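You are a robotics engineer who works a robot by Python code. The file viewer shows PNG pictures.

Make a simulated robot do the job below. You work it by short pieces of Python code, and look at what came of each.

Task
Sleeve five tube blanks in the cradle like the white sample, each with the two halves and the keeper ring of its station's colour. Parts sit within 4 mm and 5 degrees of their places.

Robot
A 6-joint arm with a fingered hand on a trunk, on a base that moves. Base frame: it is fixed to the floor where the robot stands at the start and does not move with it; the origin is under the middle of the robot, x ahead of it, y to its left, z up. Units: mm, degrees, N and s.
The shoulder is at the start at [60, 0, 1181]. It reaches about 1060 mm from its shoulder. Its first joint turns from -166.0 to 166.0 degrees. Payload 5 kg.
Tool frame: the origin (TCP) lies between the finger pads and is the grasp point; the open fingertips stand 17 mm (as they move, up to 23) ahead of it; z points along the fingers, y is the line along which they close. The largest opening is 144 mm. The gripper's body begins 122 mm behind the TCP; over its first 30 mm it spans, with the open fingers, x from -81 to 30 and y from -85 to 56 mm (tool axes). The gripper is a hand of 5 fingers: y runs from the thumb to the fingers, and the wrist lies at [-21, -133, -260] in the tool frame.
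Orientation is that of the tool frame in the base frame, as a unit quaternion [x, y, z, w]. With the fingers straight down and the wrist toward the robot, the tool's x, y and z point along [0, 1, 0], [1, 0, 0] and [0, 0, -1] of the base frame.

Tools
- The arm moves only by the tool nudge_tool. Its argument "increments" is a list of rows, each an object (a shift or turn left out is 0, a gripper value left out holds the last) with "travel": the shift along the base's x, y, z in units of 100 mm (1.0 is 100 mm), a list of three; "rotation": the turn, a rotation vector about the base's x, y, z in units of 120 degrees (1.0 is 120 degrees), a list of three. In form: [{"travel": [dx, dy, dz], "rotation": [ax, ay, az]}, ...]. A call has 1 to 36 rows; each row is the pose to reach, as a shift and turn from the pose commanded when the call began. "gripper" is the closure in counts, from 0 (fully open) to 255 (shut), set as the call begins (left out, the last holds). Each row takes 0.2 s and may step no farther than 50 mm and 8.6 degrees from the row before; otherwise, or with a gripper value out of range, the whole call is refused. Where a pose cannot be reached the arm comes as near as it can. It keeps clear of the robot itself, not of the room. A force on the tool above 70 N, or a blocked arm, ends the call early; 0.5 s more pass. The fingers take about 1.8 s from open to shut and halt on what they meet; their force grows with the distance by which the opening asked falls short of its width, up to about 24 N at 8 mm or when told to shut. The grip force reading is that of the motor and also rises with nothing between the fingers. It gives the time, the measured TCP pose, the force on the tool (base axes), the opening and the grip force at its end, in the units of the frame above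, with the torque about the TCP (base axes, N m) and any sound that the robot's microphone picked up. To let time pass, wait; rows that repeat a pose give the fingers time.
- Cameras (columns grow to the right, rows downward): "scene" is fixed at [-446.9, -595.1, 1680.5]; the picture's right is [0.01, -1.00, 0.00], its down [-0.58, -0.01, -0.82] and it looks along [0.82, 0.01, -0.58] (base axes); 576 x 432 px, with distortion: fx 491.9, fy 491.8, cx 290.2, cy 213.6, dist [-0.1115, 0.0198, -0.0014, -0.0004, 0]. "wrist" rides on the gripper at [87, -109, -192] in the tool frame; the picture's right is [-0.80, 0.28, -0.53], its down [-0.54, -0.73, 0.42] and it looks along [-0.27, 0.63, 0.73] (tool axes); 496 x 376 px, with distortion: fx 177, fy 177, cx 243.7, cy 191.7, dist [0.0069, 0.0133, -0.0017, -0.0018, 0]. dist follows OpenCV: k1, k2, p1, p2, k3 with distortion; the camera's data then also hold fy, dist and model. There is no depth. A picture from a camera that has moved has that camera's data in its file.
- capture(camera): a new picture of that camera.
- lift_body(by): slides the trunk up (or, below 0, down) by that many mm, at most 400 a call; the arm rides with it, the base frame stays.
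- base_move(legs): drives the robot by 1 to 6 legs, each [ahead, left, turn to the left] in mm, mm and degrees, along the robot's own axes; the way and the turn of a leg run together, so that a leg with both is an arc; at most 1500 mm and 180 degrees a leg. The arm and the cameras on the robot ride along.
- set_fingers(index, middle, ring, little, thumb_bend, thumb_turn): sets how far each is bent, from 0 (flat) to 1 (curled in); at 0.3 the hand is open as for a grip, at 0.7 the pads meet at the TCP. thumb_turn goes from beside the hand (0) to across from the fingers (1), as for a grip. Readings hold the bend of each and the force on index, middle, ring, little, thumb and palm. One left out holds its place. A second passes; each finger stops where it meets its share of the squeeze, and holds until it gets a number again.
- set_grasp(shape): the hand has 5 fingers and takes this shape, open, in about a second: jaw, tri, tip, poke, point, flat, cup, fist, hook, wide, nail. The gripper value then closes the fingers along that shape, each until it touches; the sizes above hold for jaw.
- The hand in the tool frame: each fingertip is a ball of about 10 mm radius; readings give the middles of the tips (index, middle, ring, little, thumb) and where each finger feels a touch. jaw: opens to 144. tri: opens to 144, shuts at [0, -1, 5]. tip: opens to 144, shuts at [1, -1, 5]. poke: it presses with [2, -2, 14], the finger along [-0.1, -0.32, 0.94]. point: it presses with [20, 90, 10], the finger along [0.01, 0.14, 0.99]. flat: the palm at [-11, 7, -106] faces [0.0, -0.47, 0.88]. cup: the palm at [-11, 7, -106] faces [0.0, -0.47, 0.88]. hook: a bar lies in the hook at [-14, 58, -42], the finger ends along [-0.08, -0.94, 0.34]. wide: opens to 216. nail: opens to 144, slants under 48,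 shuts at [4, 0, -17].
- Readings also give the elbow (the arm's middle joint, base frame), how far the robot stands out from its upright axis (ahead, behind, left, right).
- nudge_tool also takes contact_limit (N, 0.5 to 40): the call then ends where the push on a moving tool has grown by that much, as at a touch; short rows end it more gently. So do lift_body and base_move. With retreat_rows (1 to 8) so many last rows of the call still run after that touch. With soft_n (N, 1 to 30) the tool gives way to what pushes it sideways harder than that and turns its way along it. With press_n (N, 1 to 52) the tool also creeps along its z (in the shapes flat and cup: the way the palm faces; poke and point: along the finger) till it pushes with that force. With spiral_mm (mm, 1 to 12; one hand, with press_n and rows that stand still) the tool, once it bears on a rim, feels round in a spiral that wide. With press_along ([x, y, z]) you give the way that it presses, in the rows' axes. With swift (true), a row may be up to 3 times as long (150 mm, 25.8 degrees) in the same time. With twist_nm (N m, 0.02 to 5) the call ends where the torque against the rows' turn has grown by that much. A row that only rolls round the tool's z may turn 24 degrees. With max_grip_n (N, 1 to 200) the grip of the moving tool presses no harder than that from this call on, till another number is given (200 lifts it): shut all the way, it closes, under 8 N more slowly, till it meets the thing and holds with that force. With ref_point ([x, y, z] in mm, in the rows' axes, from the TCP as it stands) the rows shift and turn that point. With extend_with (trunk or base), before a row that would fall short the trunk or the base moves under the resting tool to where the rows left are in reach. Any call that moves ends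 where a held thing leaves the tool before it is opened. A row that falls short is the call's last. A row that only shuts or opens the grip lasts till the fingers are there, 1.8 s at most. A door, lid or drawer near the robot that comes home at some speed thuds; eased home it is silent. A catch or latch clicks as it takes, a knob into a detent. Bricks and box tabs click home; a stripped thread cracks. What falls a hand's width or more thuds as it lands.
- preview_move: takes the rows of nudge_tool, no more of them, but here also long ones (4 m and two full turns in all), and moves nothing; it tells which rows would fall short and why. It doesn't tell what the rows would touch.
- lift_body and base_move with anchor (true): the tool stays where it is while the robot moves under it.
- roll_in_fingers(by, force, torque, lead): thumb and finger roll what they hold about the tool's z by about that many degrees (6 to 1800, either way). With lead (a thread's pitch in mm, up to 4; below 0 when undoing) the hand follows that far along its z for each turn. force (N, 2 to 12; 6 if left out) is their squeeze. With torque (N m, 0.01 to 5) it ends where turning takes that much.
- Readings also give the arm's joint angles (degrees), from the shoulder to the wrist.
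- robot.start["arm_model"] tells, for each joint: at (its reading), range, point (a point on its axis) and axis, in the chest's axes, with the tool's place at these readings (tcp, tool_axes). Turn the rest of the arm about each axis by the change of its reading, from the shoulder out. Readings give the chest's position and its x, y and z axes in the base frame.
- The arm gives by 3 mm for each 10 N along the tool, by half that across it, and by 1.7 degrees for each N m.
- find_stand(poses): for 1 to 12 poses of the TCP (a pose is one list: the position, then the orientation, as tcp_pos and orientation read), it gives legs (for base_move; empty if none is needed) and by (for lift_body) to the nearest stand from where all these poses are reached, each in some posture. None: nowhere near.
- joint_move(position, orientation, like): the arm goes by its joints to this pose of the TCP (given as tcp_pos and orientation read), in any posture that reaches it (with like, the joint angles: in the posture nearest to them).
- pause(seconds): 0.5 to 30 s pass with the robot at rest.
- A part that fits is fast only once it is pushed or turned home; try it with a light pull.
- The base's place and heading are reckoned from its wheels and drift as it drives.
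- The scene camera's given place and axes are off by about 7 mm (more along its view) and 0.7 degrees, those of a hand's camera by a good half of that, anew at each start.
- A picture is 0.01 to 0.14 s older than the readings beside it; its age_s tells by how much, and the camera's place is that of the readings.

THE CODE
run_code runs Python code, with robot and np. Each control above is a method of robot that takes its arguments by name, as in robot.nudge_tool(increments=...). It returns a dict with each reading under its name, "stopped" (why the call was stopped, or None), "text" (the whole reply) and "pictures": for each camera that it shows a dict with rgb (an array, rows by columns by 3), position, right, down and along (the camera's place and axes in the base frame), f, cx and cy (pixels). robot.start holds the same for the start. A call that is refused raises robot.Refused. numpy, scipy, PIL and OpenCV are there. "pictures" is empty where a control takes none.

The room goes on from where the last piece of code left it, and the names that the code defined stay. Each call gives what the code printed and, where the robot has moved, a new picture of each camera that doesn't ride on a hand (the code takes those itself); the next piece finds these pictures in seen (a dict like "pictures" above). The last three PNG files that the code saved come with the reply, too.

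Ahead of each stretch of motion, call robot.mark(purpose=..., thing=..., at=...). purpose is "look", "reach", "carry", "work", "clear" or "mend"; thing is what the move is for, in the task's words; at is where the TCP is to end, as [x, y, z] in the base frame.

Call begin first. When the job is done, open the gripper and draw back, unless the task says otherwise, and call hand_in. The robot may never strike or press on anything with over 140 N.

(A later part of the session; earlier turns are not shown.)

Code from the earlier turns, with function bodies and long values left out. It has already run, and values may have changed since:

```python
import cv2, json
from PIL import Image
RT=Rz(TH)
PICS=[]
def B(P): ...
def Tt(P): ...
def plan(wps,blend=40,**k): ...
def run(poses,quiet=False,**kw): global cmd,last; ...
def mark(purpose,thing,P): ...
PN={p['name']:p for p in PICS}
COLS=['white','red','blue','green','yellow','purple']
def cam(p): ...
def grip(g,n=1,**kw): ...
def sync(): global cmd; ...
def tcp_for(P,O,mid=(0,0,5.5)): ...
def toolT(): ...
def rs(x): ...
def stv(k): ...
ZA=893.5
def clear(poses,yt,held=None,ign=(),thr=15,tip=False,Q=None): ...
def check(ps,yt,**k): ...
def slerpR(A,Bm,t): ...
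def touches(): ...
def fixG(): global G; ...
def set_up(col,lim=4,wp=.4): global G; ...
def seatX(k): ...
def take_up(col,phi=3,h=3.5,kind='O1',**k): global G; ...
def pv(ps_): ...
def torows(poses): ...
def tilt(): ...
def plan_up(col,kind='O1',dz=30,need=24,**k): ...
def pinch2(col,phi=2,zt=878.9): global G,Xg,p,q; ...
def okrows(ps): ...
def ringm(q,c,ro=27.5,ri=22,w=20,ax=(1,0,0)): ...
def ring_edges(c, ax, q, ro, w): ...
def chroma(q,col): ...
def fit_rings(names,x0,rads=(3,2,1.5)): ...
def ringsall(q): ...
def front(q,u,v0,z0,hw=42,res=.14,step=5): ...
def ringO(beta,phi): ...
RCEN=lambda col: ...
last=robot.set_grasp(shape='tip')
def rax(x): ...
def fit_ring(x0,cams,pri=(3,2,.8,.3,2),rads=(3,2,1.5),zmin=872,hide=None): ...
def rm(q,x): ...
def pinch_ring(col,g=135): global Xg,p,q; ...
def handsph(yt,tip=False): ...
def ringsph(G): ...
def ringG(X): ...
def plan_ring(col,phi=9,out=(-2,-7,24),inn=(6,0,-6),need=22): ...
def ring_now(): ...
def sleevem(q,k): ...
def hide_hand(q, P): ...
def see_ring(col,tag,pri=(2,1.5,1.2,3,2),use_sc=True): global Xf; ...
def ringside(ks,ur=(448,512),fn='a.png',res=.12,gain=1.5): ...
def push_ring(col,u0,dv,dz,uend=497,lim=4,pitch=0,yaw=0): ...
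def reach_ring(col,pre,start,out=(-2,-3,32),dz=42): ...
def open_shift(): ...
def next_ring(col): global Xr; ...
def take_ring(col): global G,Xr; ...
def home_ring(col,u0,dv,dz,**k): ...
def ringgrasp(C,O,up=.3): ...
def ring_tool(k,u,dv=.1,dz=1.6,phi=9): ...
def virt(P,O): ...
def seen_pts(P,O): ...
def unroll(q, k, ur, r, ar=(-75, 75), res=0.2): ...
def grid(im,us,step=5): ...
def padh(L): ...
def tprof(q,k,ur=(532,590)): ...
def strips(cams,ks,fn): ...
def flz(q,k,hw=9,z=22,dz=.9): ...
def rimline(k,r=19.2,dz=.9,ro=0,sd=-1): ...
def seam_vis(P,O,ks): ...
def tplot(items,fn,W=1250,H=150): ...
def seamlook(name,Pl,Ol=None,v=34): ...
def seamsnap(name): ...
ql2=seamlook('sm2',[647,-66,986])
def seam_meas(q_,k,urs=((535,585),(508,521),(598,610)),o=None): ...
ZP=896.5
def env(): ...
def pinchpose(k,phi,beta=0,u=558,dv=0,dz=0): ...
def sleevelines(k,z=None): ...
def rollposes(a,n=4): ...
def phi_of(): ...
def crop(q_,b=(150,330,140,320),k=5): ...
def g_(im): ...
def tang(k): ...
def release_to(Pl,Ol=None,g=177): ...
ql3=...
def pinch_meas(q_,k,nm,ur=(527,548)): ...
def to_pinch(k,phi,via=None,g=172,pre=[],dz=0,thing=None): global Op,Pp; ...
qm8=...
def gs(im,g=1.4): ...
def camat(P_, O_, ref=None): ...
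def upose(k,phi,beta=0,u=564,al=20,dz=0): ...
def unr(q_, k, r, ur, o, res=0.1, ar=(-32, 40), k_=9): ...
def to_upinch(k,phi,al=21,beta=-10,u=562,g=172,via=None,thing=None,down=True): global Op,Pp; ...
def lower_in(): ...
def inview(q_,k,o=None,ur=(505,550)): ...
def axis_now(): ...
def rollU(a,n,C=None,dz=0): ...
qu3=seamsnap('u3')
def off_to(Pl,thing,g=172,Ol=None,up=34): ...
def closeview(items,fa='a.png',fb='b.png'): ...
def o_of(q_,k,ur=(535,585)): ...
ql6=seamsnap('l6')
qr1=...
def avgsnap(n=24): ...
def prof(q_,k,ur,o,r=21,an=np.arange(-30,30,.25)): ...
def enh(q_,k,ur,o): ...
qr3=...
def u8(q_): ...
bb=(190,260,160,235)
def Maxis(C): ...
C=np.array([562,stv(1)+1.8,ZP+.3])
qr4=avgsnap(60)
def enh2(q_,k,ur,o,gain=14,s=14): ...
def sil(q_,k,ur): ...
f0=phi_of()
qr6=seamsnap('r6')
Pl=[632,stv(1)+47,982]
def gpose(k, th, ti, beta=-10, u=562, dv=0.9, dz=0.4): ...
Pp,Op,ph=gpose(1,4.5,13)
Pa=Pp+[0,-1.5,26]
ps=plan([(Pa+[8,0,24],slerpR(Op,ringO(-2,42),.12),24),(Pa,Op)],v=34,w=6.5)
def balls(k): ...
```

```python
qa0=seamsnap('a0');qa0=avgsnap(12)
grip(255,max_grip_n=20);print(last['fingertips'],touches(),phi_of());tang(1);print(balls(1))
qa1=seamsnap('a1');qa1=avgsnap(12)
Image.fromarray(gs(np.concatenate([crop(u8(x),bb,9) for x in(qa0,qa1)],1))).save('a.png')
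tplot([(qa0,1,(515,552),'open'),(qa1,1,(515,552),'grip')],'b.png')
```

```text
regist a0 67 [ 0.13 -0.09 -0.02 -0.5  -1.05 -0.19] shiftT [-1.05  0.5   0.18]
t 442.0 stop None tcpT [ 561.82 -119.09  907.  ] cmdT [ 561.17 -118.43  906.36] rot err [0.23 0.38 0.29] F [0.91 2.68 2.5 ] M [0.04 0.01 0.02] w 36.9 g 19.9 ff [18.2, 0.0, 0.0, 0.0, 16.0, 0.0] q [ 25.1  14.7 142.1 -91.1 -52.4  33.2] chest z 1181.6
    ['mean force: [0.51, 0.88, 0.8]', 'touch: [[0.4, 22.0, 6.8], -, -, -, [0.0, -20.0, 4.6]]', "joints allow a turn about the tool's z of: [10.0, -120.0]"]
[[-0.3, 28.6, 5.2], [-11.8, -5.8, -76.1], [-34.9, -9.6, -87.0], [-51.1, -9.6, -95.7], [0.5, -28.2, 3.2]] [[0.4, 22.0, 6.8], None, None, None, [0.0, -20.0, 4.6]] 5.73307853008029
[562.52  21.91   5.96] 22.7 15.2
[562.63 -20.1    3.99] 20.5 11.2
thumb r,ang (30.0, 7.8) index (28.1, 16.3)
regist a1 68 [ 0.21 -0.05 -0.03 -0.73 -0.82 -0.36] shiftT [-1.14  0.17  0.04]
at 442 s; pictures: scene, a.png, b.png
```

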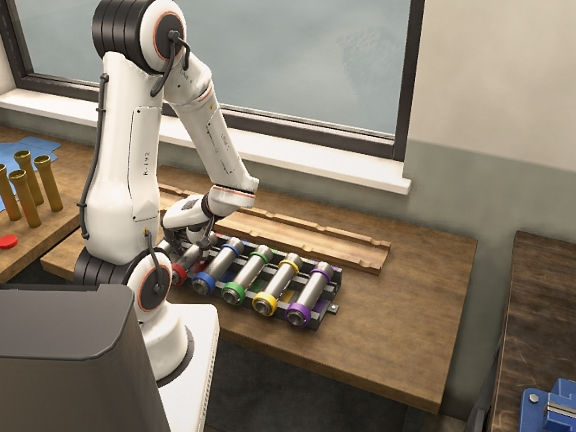

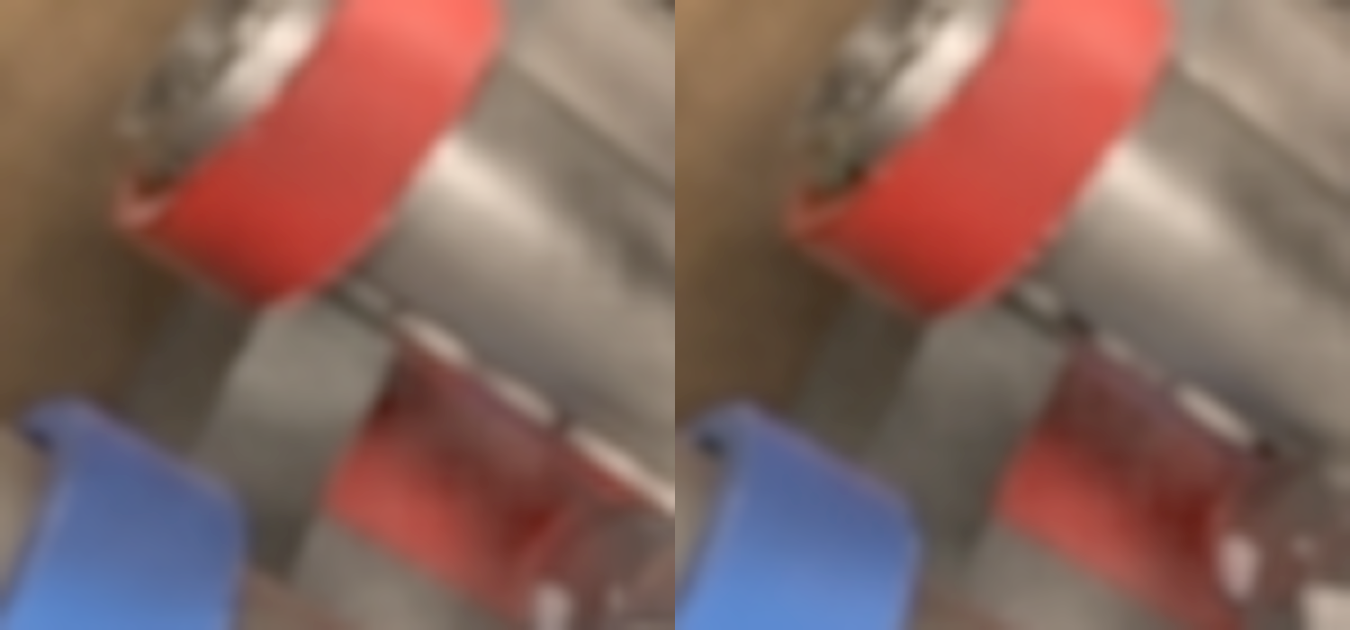

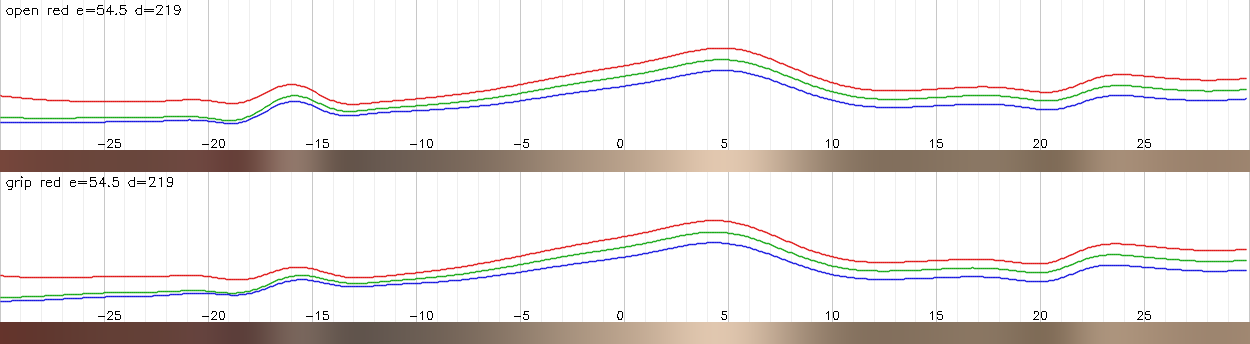

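```python
C=np.array([562,stv(1)+1.0,ZP+.4])
f0=phi_of();ps=rollU(7.5,4,C=C,dz=-.4);check(ps,28,thr=10,tip=True,ign=('sleeve1','tube1'))
run(ps,twist_nm=.35)
print(phi_of()-f0,last['fingertips'],touches(),Maxis(C));tang(1);print(balls(1))
qa2=seamsnap('a2');qa2=avgsnap(16)
Image.fromarray(gs(np.concatenate([crop(u8(x),bb,9) for x in(qa1,qa2)],1))).save('a.png')
tplot([(qa1,1,(515,552),'grip'),(qa2,1,(528,552),'rolled'),(qa2,1,(512,527),'rolled'),(qr4,1,(528,552),'r4'),(qm8,1,(527,548),'m8')],'b.png')
```

```text
rows 4 ok True min [ 27.  16. 141. -90. -62.  29.] max [ 31.  19. 142. -86. -55.  32.] maxstep [2. 1. 0. 1. 2. 1.]
   {}
t 443.4 stop None tcpT [ 561.5 -120.1  906.3] cmdT [ 561.82 -120.39  906.3 ] rot err [-0.11 -0.38 -0.15] F [-1.09  2.03  2.1 ] M [-0.04  0.02  0.03] w 36.7 g 19.8 ff [18.9, 0.0, 0.0, 0.1, 17.2, 0.0] q [ 30.8  19.  141.5 -86.  -61.8  28.9] chest z 1181.6
    ['touch: [[0.4, 20.4, 6.0], -, -, -, [0.3, -18.7, 4.0]]', "joints allow a turn about the tool's z of: [10.0, -130.0]"]
7.393666819834802 [[-0.3, 28.6, 5.2], [-11.5, -3.3, -84.2], [-35.3, -5.9, -92.8], [-52.1, -7.6, -99.3], [-0.8, -27.0, 3.2]] [[0.4, 20.4, 6.0], None, None, None, [0.3, -18.7, 4.0]] -0.06413337667891625
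[562.12  19.56   8.61] 21.4 23.8
[561.92 -18.97   1.67] 19.0 5.0
thumb r,ang (28.6, 0.7) index (28.3, 22.8)
regist a2 53 [ 0.03 -0.03 -0.02 -0.16 -1.29 -1.01] shiftT [-1.3   0.03  1.01]
at 443 s; pictures: scene, a.png, b.png
```

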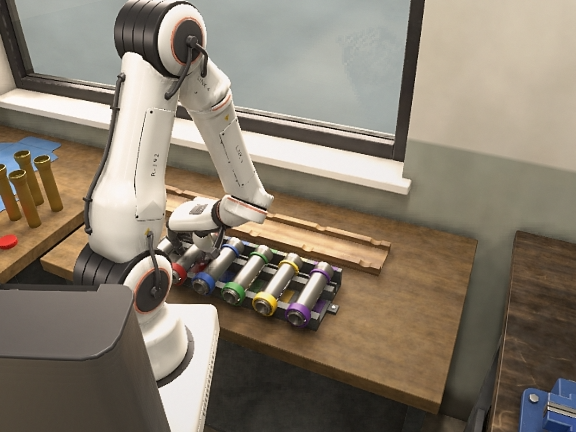

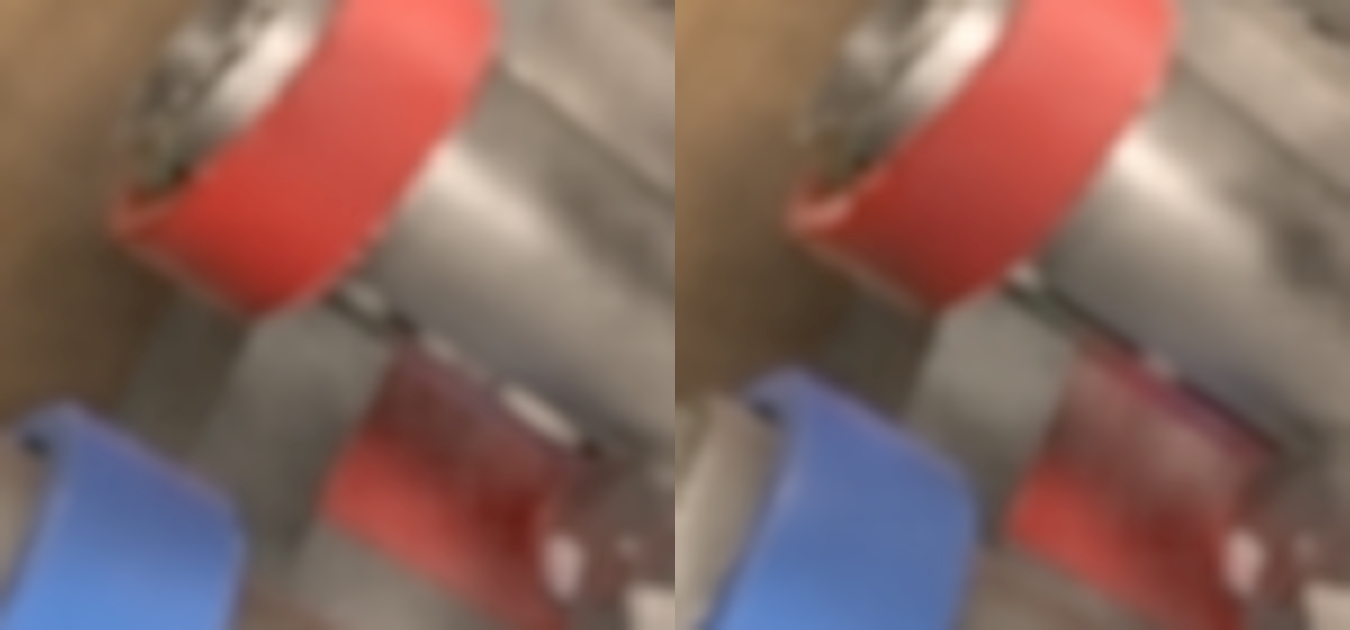

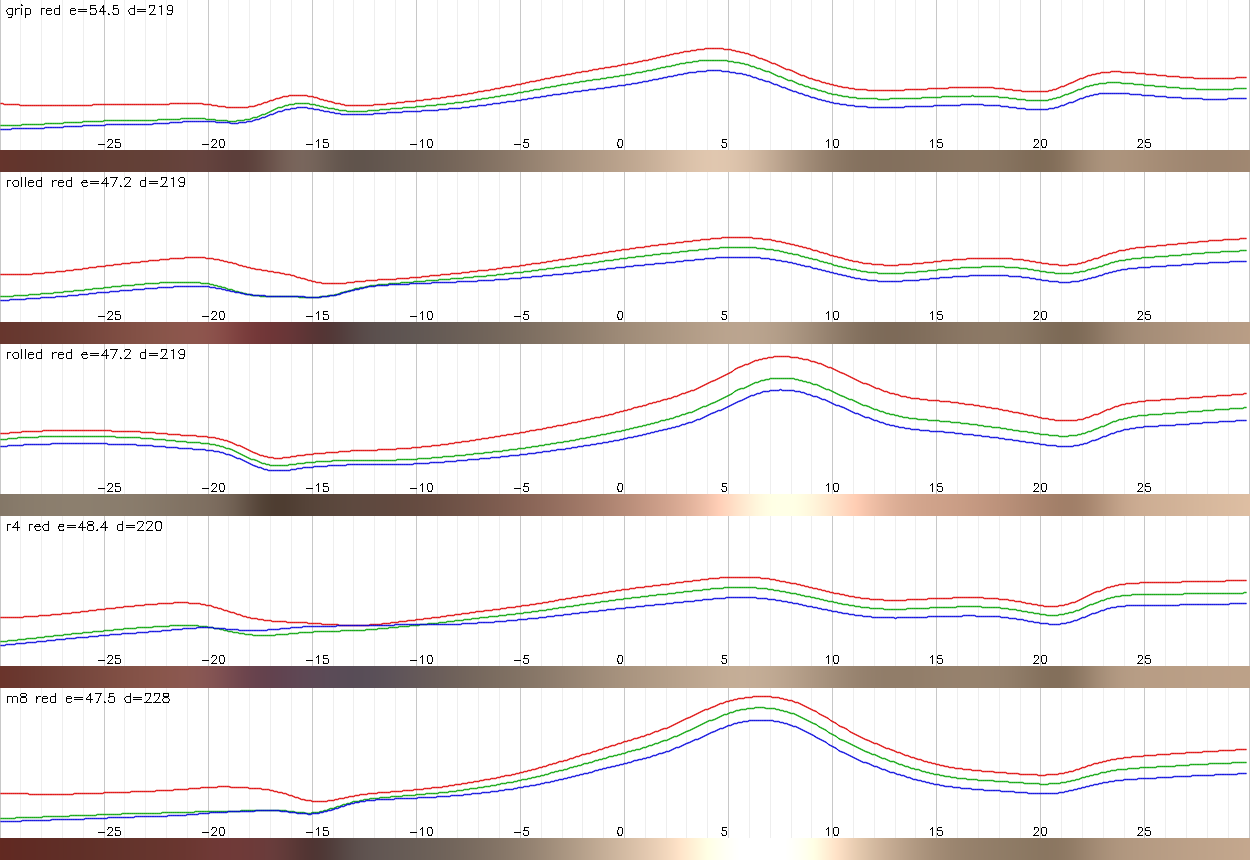

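```python
Pl=[632,stv(1)+47,982]
mark('clear','red sleeve',Pl)
grip(172);print(last['fingertips'],touches());print(balls(1))
qa3=seamsnap('a3');qa3=avgsnap(16)
Image.fromarray(gs(np.concatenate([crop(u8(x),bb,9) for x in(qa2,qa3)],1))).save('a.png')
tplot([(qa2,1,(528,552),'rolled'),(qa3,1,(528,560),'open'),(qa3,1,(512,527),'open')],'b.png')
```

```text
t 444.7 stop None tcpT [ 562.21 -120.99  905.5 ] cmdT [ 561.82 -120.39  906.3 ] rot err [ 0.1  -0.21 -0.23] F [-0.    0.76 -0.4 ] M [-0.02 -0.04  0.01] w 48.8 g 0.1 ff [0.1, 0.1, 0.0, 0.1, 0.5, 0.0] q [ 30.9  19.3 141.3 -86.  -61.9  28.9] chest z 1181.6
    ['mean force: [0.21, 1.31, 0.53]', 'touch: [-, -, -, -, [0.7, -57.5, -19.3]]', "joints allow a turn about the tool's z of: [10.0, -130.0]"]
[[0.1, 32.4, 5.2], [-12.0, -3.0, -83.9], [-34.7, -5.9, -91.4], [-52.6, -7.4, -98.7], [0.4, -32.2, 2.4]] [None, None, None, None, [0.7, -57.5, -19.3]]
thumb r,ang (34.6, -2.0) index (30.9, 21.0)
regist a3 53 [-0.06 -0.02 -0.02 -0.34  0.09 -0.98] shiftT [-0.57 -0.84  0.21]
at 446 s; pictures: scene, a.png, b.png
```

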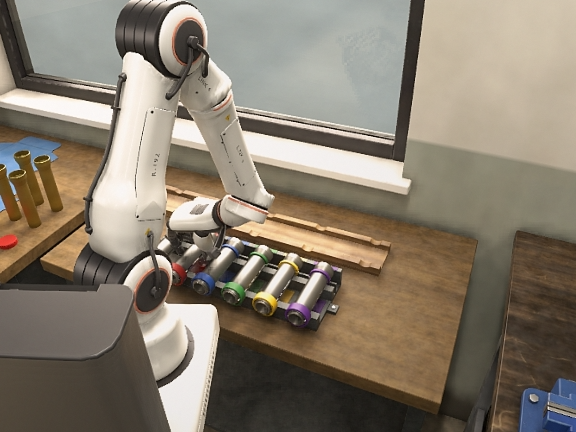

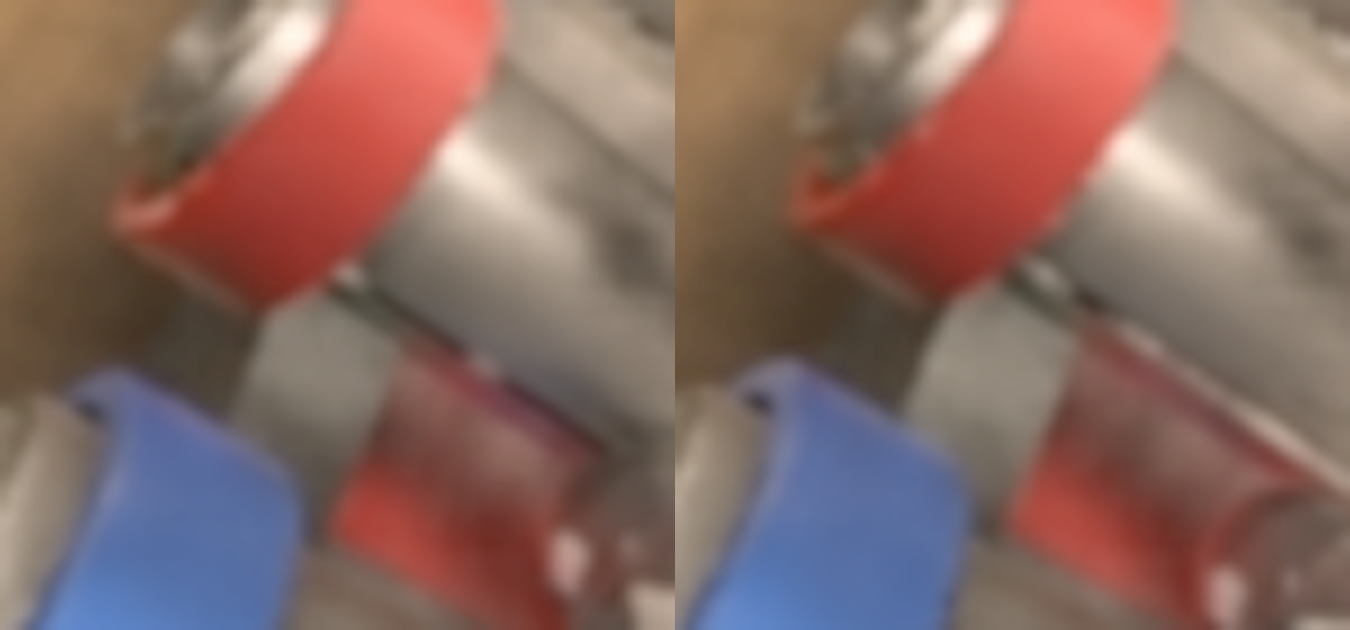

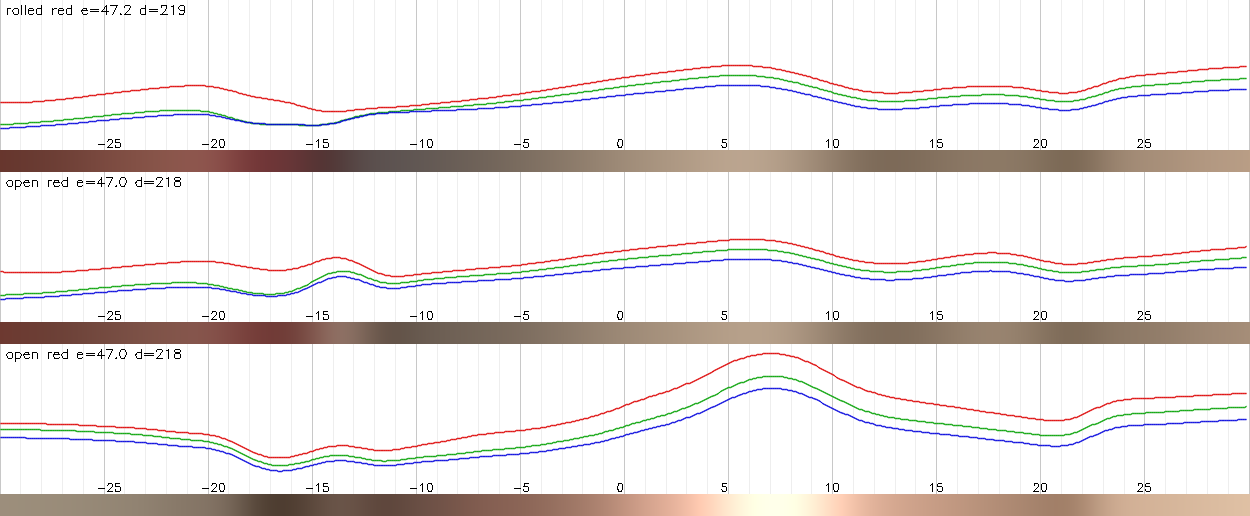

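```python
for n,p_ in PN.items():
    print(n,Tt(p_['position']).round(0),end=' | ')
print(len(PICS))
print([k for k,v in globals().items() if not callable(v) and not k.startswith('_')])
```

```text
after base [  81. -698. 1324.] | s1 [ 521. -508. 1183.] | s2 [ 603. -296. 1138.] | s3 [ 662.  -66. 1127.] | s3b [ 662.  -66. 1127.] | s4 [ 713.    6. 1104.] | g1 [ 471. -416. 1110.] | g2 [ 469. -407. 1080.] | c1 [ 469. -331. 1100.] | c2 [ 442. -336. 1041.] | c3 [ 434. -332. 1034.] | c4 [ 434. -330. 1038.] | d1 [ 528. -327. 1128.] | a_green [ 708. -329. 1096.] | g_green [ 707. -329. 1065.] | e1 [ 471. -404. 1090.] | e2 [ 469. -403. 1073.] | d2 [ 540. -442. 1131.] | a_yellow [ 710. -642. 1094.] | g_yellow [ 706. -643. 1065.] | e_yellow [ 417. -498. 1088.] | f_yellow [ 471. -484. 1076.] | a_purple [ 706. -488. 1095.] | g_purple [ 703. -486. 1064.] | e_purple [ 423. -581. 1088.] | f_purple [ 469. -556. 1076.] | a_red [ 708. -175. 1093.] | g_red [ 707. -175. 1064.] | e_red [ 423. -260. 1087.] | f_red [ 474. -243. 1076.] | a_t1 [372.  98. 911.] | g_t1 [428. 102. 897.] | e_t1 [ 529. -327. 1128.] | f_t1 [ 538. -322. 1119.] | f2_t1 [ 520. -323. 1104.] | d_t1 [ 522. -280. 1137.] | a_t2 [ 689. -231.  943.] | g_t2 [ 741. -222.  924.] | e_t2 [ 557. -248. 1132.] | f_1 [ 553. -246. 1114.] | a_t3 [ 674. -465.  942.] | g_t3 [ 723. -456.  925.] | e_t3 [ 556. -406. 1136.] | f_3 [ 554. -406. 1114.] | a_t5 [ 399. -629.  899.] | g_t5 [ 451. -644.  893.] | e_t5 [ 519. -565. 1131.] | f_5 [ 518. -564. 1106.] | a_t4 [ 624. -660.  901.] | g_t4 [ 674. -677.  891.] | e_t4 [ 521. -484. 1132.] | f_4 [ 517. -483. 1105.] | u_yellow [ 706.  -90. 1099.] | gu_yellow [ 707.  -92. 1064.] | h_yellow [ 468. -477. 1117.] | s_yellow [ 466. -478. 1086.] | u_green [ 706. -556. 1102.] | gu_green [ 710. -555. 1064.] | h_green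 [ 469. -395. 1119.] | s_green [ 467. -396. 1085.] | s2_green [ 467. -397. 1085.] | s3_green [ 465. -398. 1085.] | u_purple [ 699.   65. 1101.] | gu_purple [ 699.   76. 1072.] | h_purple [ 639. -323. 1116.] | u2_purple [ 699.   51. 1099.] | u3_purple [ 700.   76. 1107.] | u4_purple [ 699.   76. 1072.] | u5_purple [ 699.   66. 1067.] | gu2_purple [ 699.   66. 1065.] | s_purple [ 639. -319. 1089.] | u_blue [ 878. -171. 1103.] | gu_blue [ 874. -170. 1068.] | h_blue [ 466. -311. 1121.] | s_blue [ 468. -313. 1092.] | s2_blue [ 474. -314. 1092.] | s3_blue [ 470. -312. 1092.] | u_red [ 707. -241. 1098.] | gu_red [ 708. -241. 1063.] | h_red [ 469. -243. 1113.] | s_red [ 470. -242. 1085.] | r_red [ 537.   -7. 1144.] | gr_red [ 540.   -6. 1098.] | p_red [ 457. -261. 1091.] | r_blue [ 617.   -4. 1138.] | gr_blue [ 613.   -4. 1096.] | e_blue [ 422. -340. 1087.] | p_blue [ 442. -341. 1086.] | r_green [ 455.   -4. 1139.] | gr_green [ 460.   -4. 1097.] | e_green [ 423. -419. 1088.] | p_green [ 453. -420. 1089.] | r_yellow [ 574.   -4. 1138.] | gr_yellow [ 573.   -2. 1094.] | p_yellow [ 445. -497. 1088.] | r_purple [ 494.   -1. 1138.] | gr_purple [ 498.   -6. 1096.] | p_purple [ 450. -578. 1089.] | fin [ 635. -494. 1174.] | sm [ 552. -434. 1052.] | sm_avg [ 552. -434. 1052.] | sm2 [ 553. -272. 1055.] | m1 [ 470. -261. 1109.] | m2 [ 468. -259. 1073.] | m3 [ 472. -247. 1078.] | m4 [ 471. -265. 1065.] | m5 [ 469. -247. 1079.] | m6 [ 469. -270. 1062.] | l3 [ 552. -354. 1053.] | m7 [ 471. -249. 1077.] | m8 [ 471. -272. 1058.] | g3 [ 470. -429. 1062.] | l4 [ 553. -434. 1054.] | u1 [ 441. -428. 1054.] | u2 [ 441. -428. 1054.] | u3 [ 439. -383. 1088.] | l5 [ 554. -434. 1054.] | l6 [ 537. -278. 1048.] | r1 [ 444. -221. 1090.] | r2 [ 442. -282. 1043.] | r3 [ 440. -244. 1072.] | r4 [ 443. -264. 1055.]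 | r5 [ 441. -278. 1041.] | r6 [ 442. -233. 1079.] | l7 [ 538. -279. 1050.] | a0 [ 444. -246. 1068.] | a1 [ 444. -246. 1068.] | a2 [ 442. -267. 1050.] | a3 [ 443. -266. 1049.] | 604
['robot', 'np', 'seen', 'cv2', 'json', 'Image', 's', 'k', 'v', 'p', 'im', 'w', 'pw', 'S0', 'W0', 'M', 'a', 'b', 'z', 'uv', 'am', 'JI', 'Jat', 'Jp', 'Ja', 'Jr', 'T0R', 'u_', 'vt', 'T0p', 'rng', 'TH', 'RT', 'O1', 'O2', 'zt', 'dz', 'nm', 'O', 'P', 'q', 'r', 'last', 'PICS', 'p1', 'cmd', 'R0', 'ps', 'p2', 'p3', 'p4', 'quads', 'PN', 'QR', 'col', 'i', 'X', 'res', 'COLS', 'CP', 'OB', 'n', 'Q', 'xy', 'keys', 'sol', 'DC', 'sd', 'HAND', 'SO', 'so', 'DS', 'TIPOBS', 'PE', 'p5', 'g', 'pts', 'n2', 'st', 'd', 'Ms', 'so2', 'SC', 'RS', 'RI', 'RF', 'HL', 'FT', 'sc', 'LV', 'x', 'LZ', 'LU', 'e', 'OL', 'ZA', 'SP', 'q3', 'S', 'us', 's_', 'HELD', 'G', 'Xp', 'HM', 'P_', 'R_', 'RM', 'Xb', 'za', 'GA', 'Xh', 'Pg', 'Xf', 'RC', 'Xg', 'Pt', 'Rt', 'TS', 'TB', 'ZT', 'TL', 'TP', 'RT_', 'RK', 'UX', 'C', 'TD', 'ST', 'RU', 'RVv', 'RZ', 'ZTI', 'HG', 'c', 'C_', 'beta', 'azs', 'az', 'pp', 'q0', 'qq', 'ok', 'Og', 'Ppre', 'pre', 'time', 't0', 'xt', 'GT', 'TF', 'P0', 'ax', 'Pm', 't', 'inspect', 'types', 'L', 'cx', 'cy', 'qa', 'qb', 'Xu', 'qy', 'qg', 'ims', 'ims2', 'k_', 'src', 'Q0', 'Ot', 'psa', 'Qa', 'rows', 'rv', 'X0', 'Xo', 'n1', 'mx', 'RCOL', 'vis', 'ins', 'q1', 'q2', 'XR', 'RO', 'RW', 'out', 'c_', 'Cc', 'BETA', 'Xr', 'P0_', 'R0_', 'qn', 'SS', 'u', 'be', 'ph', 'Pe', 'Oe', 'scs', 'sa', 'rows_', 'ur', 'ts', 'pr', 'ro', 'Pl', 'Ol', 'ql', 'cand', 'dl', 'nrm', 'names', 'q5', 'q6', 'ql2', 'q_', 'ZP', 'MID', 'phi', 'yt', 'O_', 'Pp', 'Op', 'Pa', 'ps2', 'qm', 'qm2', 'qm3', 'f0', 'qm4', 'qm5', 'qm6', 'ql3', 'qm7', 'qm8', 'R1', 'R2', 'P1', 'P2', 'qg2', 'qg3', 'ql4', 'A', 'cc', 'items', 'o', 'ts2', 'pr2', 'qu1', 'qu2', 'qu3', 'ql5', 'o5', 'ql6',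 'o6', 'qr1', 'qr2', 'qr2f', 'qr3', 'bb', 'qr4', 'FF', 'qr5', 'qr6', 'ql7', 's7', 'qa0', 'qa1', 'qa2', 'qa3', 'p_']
at 446 s; pictures: none, as the robot has not moved
```

```python
def vw(n,b_=(150,376,60,330),k=3): return gs(cv2.resize(PN[n]['rgb'][b_[0]:b_[1],b_[2]:b_[3]],None,fx=k,fy=k,interpolation=cv2.INTER_CUBIC),1.5)
Image.fromarray(np.concatenate([np.concatenate([vw('c3'),vw('c4')],1),np.concatenate([vw('f_red'),vw('d_t1')],1)],0)).save('a.png')
Image.fromarray(np.concatenate([np.concatenate([vw('s2'),vw('d1')],1),np.concatenate([vw('f_1'),vw('h_red')],1)],0)).save('b.png')
```

```text
at 446 s; pictures: a.png, b.png
```

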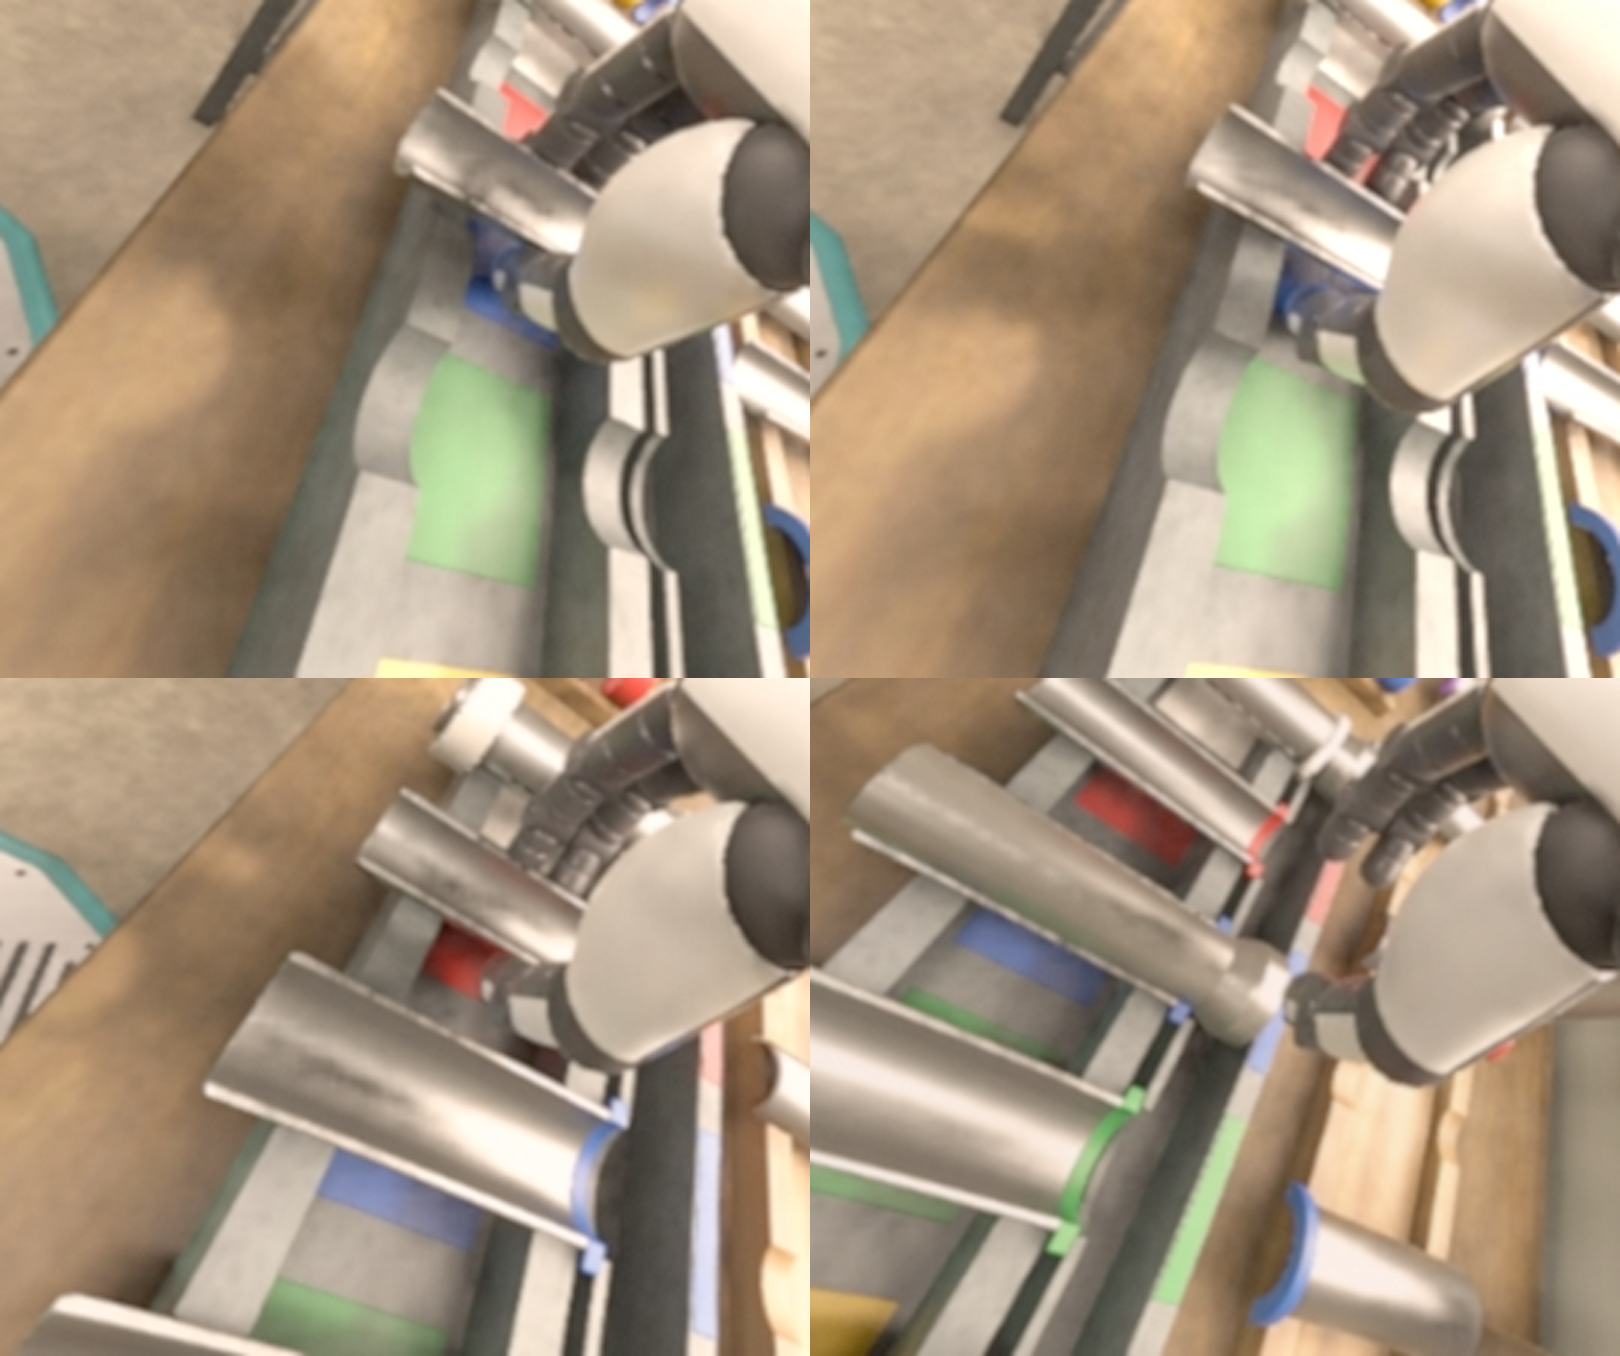

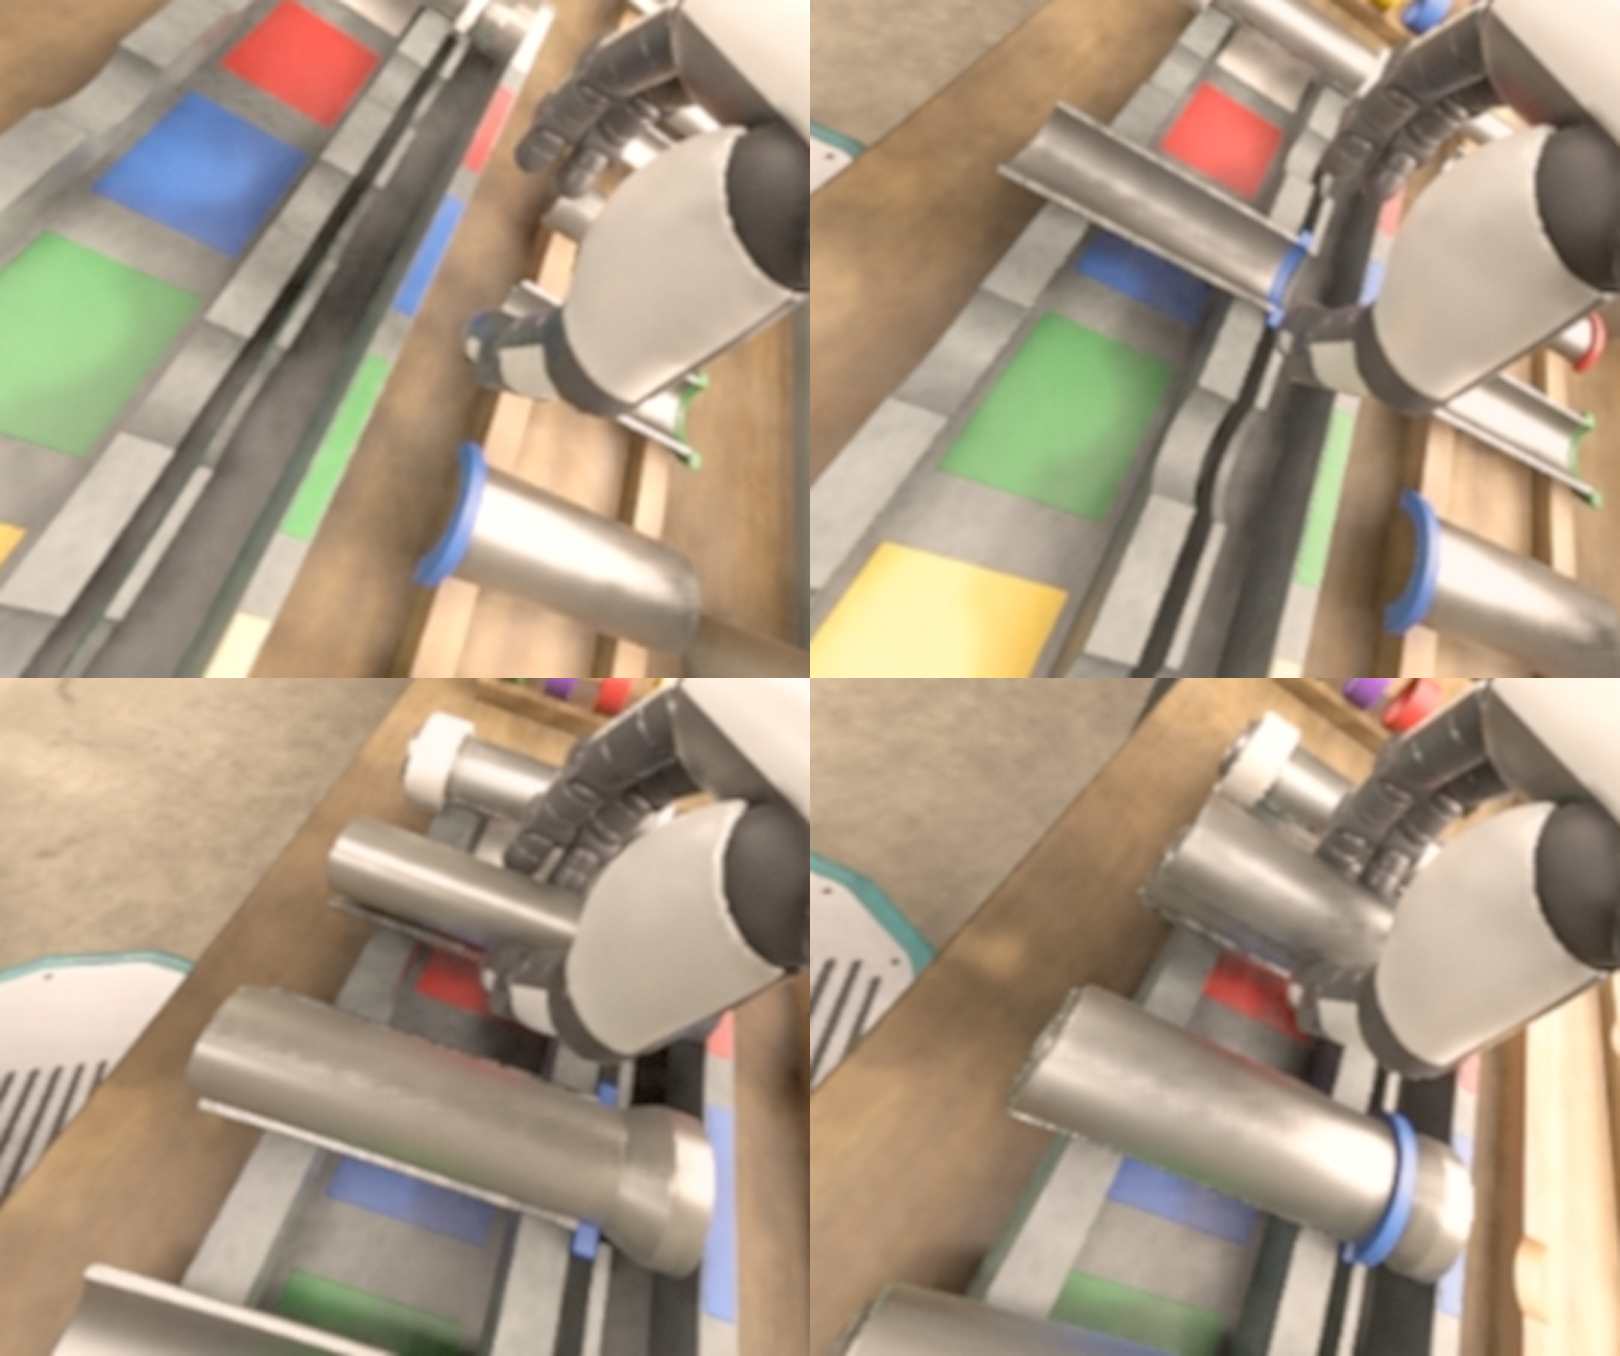

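```python
def lowroll(q_,k,ur=(530,590)):
    c=Tt(q_['position'])-[0,stv(k),ZA+2];d=np.hypot(c[1],c[2]);e=np.degrees(np.arctan2(c[2],-c[1]))
    ts,pr,tt,_,_=tprof(q_,k,ur);return ts,pr,e,d
def tof(a,r,e,d): th=np.radians(a-e);return r*np.sin(th)*d/(d-r*np.cos(th))
sel=[('d1',2,(530,590)),('f_red',2,(530,590)),('d_t1',1,(530,590)),('d_t1',3,(530,590)),('e_t1',1,(530,590)),('e_t1',3,(530,590)),('d2',3,(530,590)),('f_yellow',3,(505,540)),('f_red',1,(490,540))]
its=[]
for n,k,ur in sel:
    q_=cam(PN[n]);its.append((q_,k,ur,n))
tplot(its,'a.png',H=120)
for q_,k,ur,n in its:
    ts,pr,e,d=lowroll(q_,k,ur);print(n,COLS[k],'e %.1f d %.0f'%(e,d),'right rim outer/inner, left inner/outer at roll 0, +6:',[[round(tof(a+ro,r,e,d),1) for a,r in((-7.6,21),(-7.6,17.8),(187.6,17.8),(187.6,21))] for ro in(0,6)])
```

```text
d1 blue e 61.6 d 268 right rim outer/inner, left inner/outer at roll 0, +6: [[np.float64(-20.2), np.float64(-17.0), np.float64(13.9), np.float64(16.2)], [np.float64(-19.4), np.float64(-16.4), np.float64(12.7), np.float64(14.8)]]
f_red blue e 76.7 d 189 right rim outer/inner, left inner/outer at roll 0, +6: [[np.float64(-21.1), np.float64(-17.9), np.float64(16.1), np.float64(18.9)], [np.float64(-21.0), np.float64(-17.8), np.float64(15.2), np.float64(17.8)]]
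d_t1 red e 56.7 d 293 right rim outer/inner, left inner/outer at roll 0, +6: [[np.float64(-19.5), np.float64(-16.5), np.float64(12.9), np.float64(15.2)], [np.float64(-18.6), np.float64(-15.6), np.float64(11.6), np.float64(13.6)]]
d_t1 green e 89.9 d 244 right rim outer/inner, left inner/outer at roll 0, +6: [[np.float64(-20.6), np.float64(-17.5), np.float64(17.5), np.float64(20.6)], [np.float64(-20.9), np.float64(-17.8), np.float64(17.0), np.float64(20.0)]]
e_t1 red e 48.5 d 315 right rim outer/inner, left inner/outer at roll 0, +6: [[np.float64(-18.1), np.float64(-15.3), np.float64(11.2), np.float64(13.1)], [np.float64(-16.8), np.float64(-14.2), np.float64(9.7), np.float64(11.4)]]
e_t1 green e 78.4 d 241 right rim outer/inner, left inner/outer at roll 0, +6: [[np.float64(-21.1), np.float64(-17.8), np.float64(16.4), np.float64(19.3)], [np.float64(-21.0), np.float64(-17.8), np.float64(15.6), np.float64(18.3)]]
d2 green e 55.6 d 288 right rim outer/inner, left inner/outer at roll 0, +6: [[np.float64(-19.4), np.float64(-16.3), np.float64(12.7), np.float64(14.9)], [np.float64(-18.4), np.float64(-15.5), np.float64(11.4), np.float64(13.3)]]
f_yellow green e 41.8 d 275 right rim outer/inner, left inner/outer at roll 0, +6: [[np.float64(-16.8), np.float64(-14.1), np.float64(9.5), np.float64(11.1)], [np.float64(-15.3), np.float64(-12.8), np.float64(8.0), np.float64(9.3)]]
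f_red red e 56.1 d 221 right rim outer/inner, left inner/outer at roll 0, +6: [[np.float64(-19.7), np.float64(-16.5), np.float64(12.7), np.float64(14.8)], [np.float64(-18.7), np.float64(-15.7), np.float64(11.4), np.float64(13.3)]]
at 446 s; pictures: a.png
```

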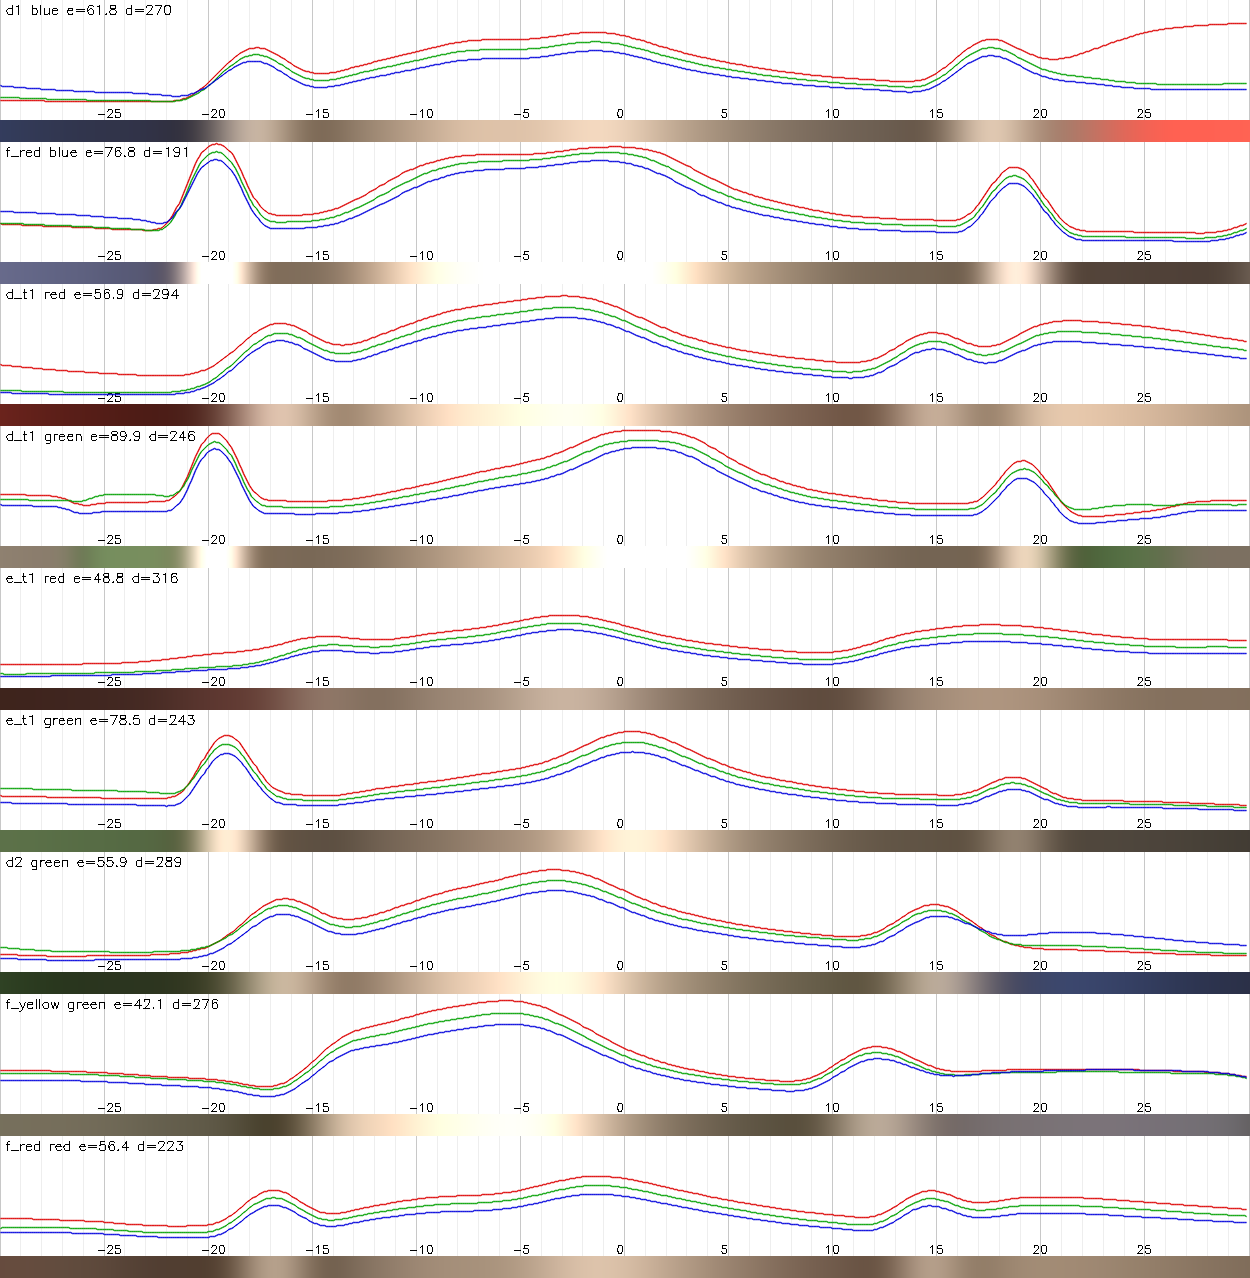

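```python
Pp,Op,ph=gpose(1,-7.2,6.8,dv=1.3);print(Pp,ph,toolT()[0])
mark('mend','red sleeve: lift it a little, roll it level and set it down',Pp)
sync();ps=plan([(Pp+[0,.3,0],Op)],v=14,w=2.5,v0=10,v1=8);print(len(ps),clear(ps,33,thr=9,tip=True))
run(ps,contact_limit=4);print(last['fingertips'],touches(),toolT()[0]-Pp,balls(1))
if all(t is None for t in touches()):
    grip(255,max_grip_n=24);print(last['fingertips'],touches(),phi_of());tang(1);print(balls(1))
    qb1=seamsnap('b1');qb1=avgsnap(12)
    Image.fromarray(gs(np.concatenate([crop(u8(x),bb,9) for x in(qa1,qb1)],1))).save('a.png')
    tplot([(qa1,1,(515,552),'gap grip'),(qb1,1,(515,552),'now')],'b.png')
```

```text
[ 561.17 -117.41  901.54] 8.403225819550128 [ 562.21 -120.99  905.5 ]
3 {('index', 'sleeve1'): (2.3, 0), ('index', 'tube1'): (6.6, 0), ('thumb', 'sleeve1'): (0.6, 2), ('thumb', 'tube1'): (3.5, 2), ('thumb', 'sleeve2'): (6.9, 0), ('index', 'sleeve0'): (7.3, 2)}
t 447.0 stop None tcpT [ 561.21 -117.17  901.7 ] cmdT [ 561.17 -117.11  901.54] rot err [-0.34  0.17 -0.26] F [-0.26 -0.66  0.4 ] M [0.01 0.01 0.03] w 46.7 g 0.1 ff [0.1, 0.0, 0.0, 0.0, 0.1, 0.0] q [ 26.6  16.6 142.3 -87.6 -54.6  30.1] chest z 1181.5
    ["joints allow a turn about the tool's z of: [10.0, -120.0]"]
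[[-0.1, 34.2, 6.1], [-12.4, -5.4, -72.0], [-35.0, -9.8, -86.2], [-51.4, -10.7, -93.5], [-0.5, -33.7, 3.5]] [None, None, None, None, None] [0.05 0.24 0.16] thumb r,ang (33.1, -5.6) index (34.8, 6.0)
t 448.7 stop None tcpT [ 561.56 -117.46  901.9 ] cmdT [ 561.17 -117.11  901.54] rot err [-0.21  0.21 -0.47] F [ 0.57 -0.3   0.4 ] M [ 0.01  0.01 -0.06] w 37.4 g 23.7 ff [20.3, 0.0, 0.0, 0.0, 21.0, 0.1] q [ 26.7  16.6 142.3 -87.5 -54.7  30. ] chest z 1181.6
    ['mean force: [0.0, -0.05, 0.14]', 'touch: [[0.9, 20.0, 3.8], -, -, -, [-0.4, -20.8, 3.9]]', "joints allow a turn about the tool's z of: [10.0, -120.0]"]
[[1.3, 26.2, 5.5], [-11.7, -5.2, -77.6], [-35.4, -8.5, -89.0], [-52.1, -8.8, -97.0], [0.2, -29.3, 4.0]] [[0.9, 20.0, 3.8], None, None, None, [-0.4, -20.8, 3.9]] 8.19434121461762
[561.54  21.33   4.39] 21.8 11.6
[562.39 -19.09  -1.3 ] 19.1 -3.9
thumb r,ang (28.9, -6.2) index (26.6, 6.8)
regist b1 54 [-0.08 -0.06  0.08 -0.39 -0.54 -1.29] shiftT [-1.12 -0.61  0.69]
at 449 s; pictures: scene, a.png, b.png
```

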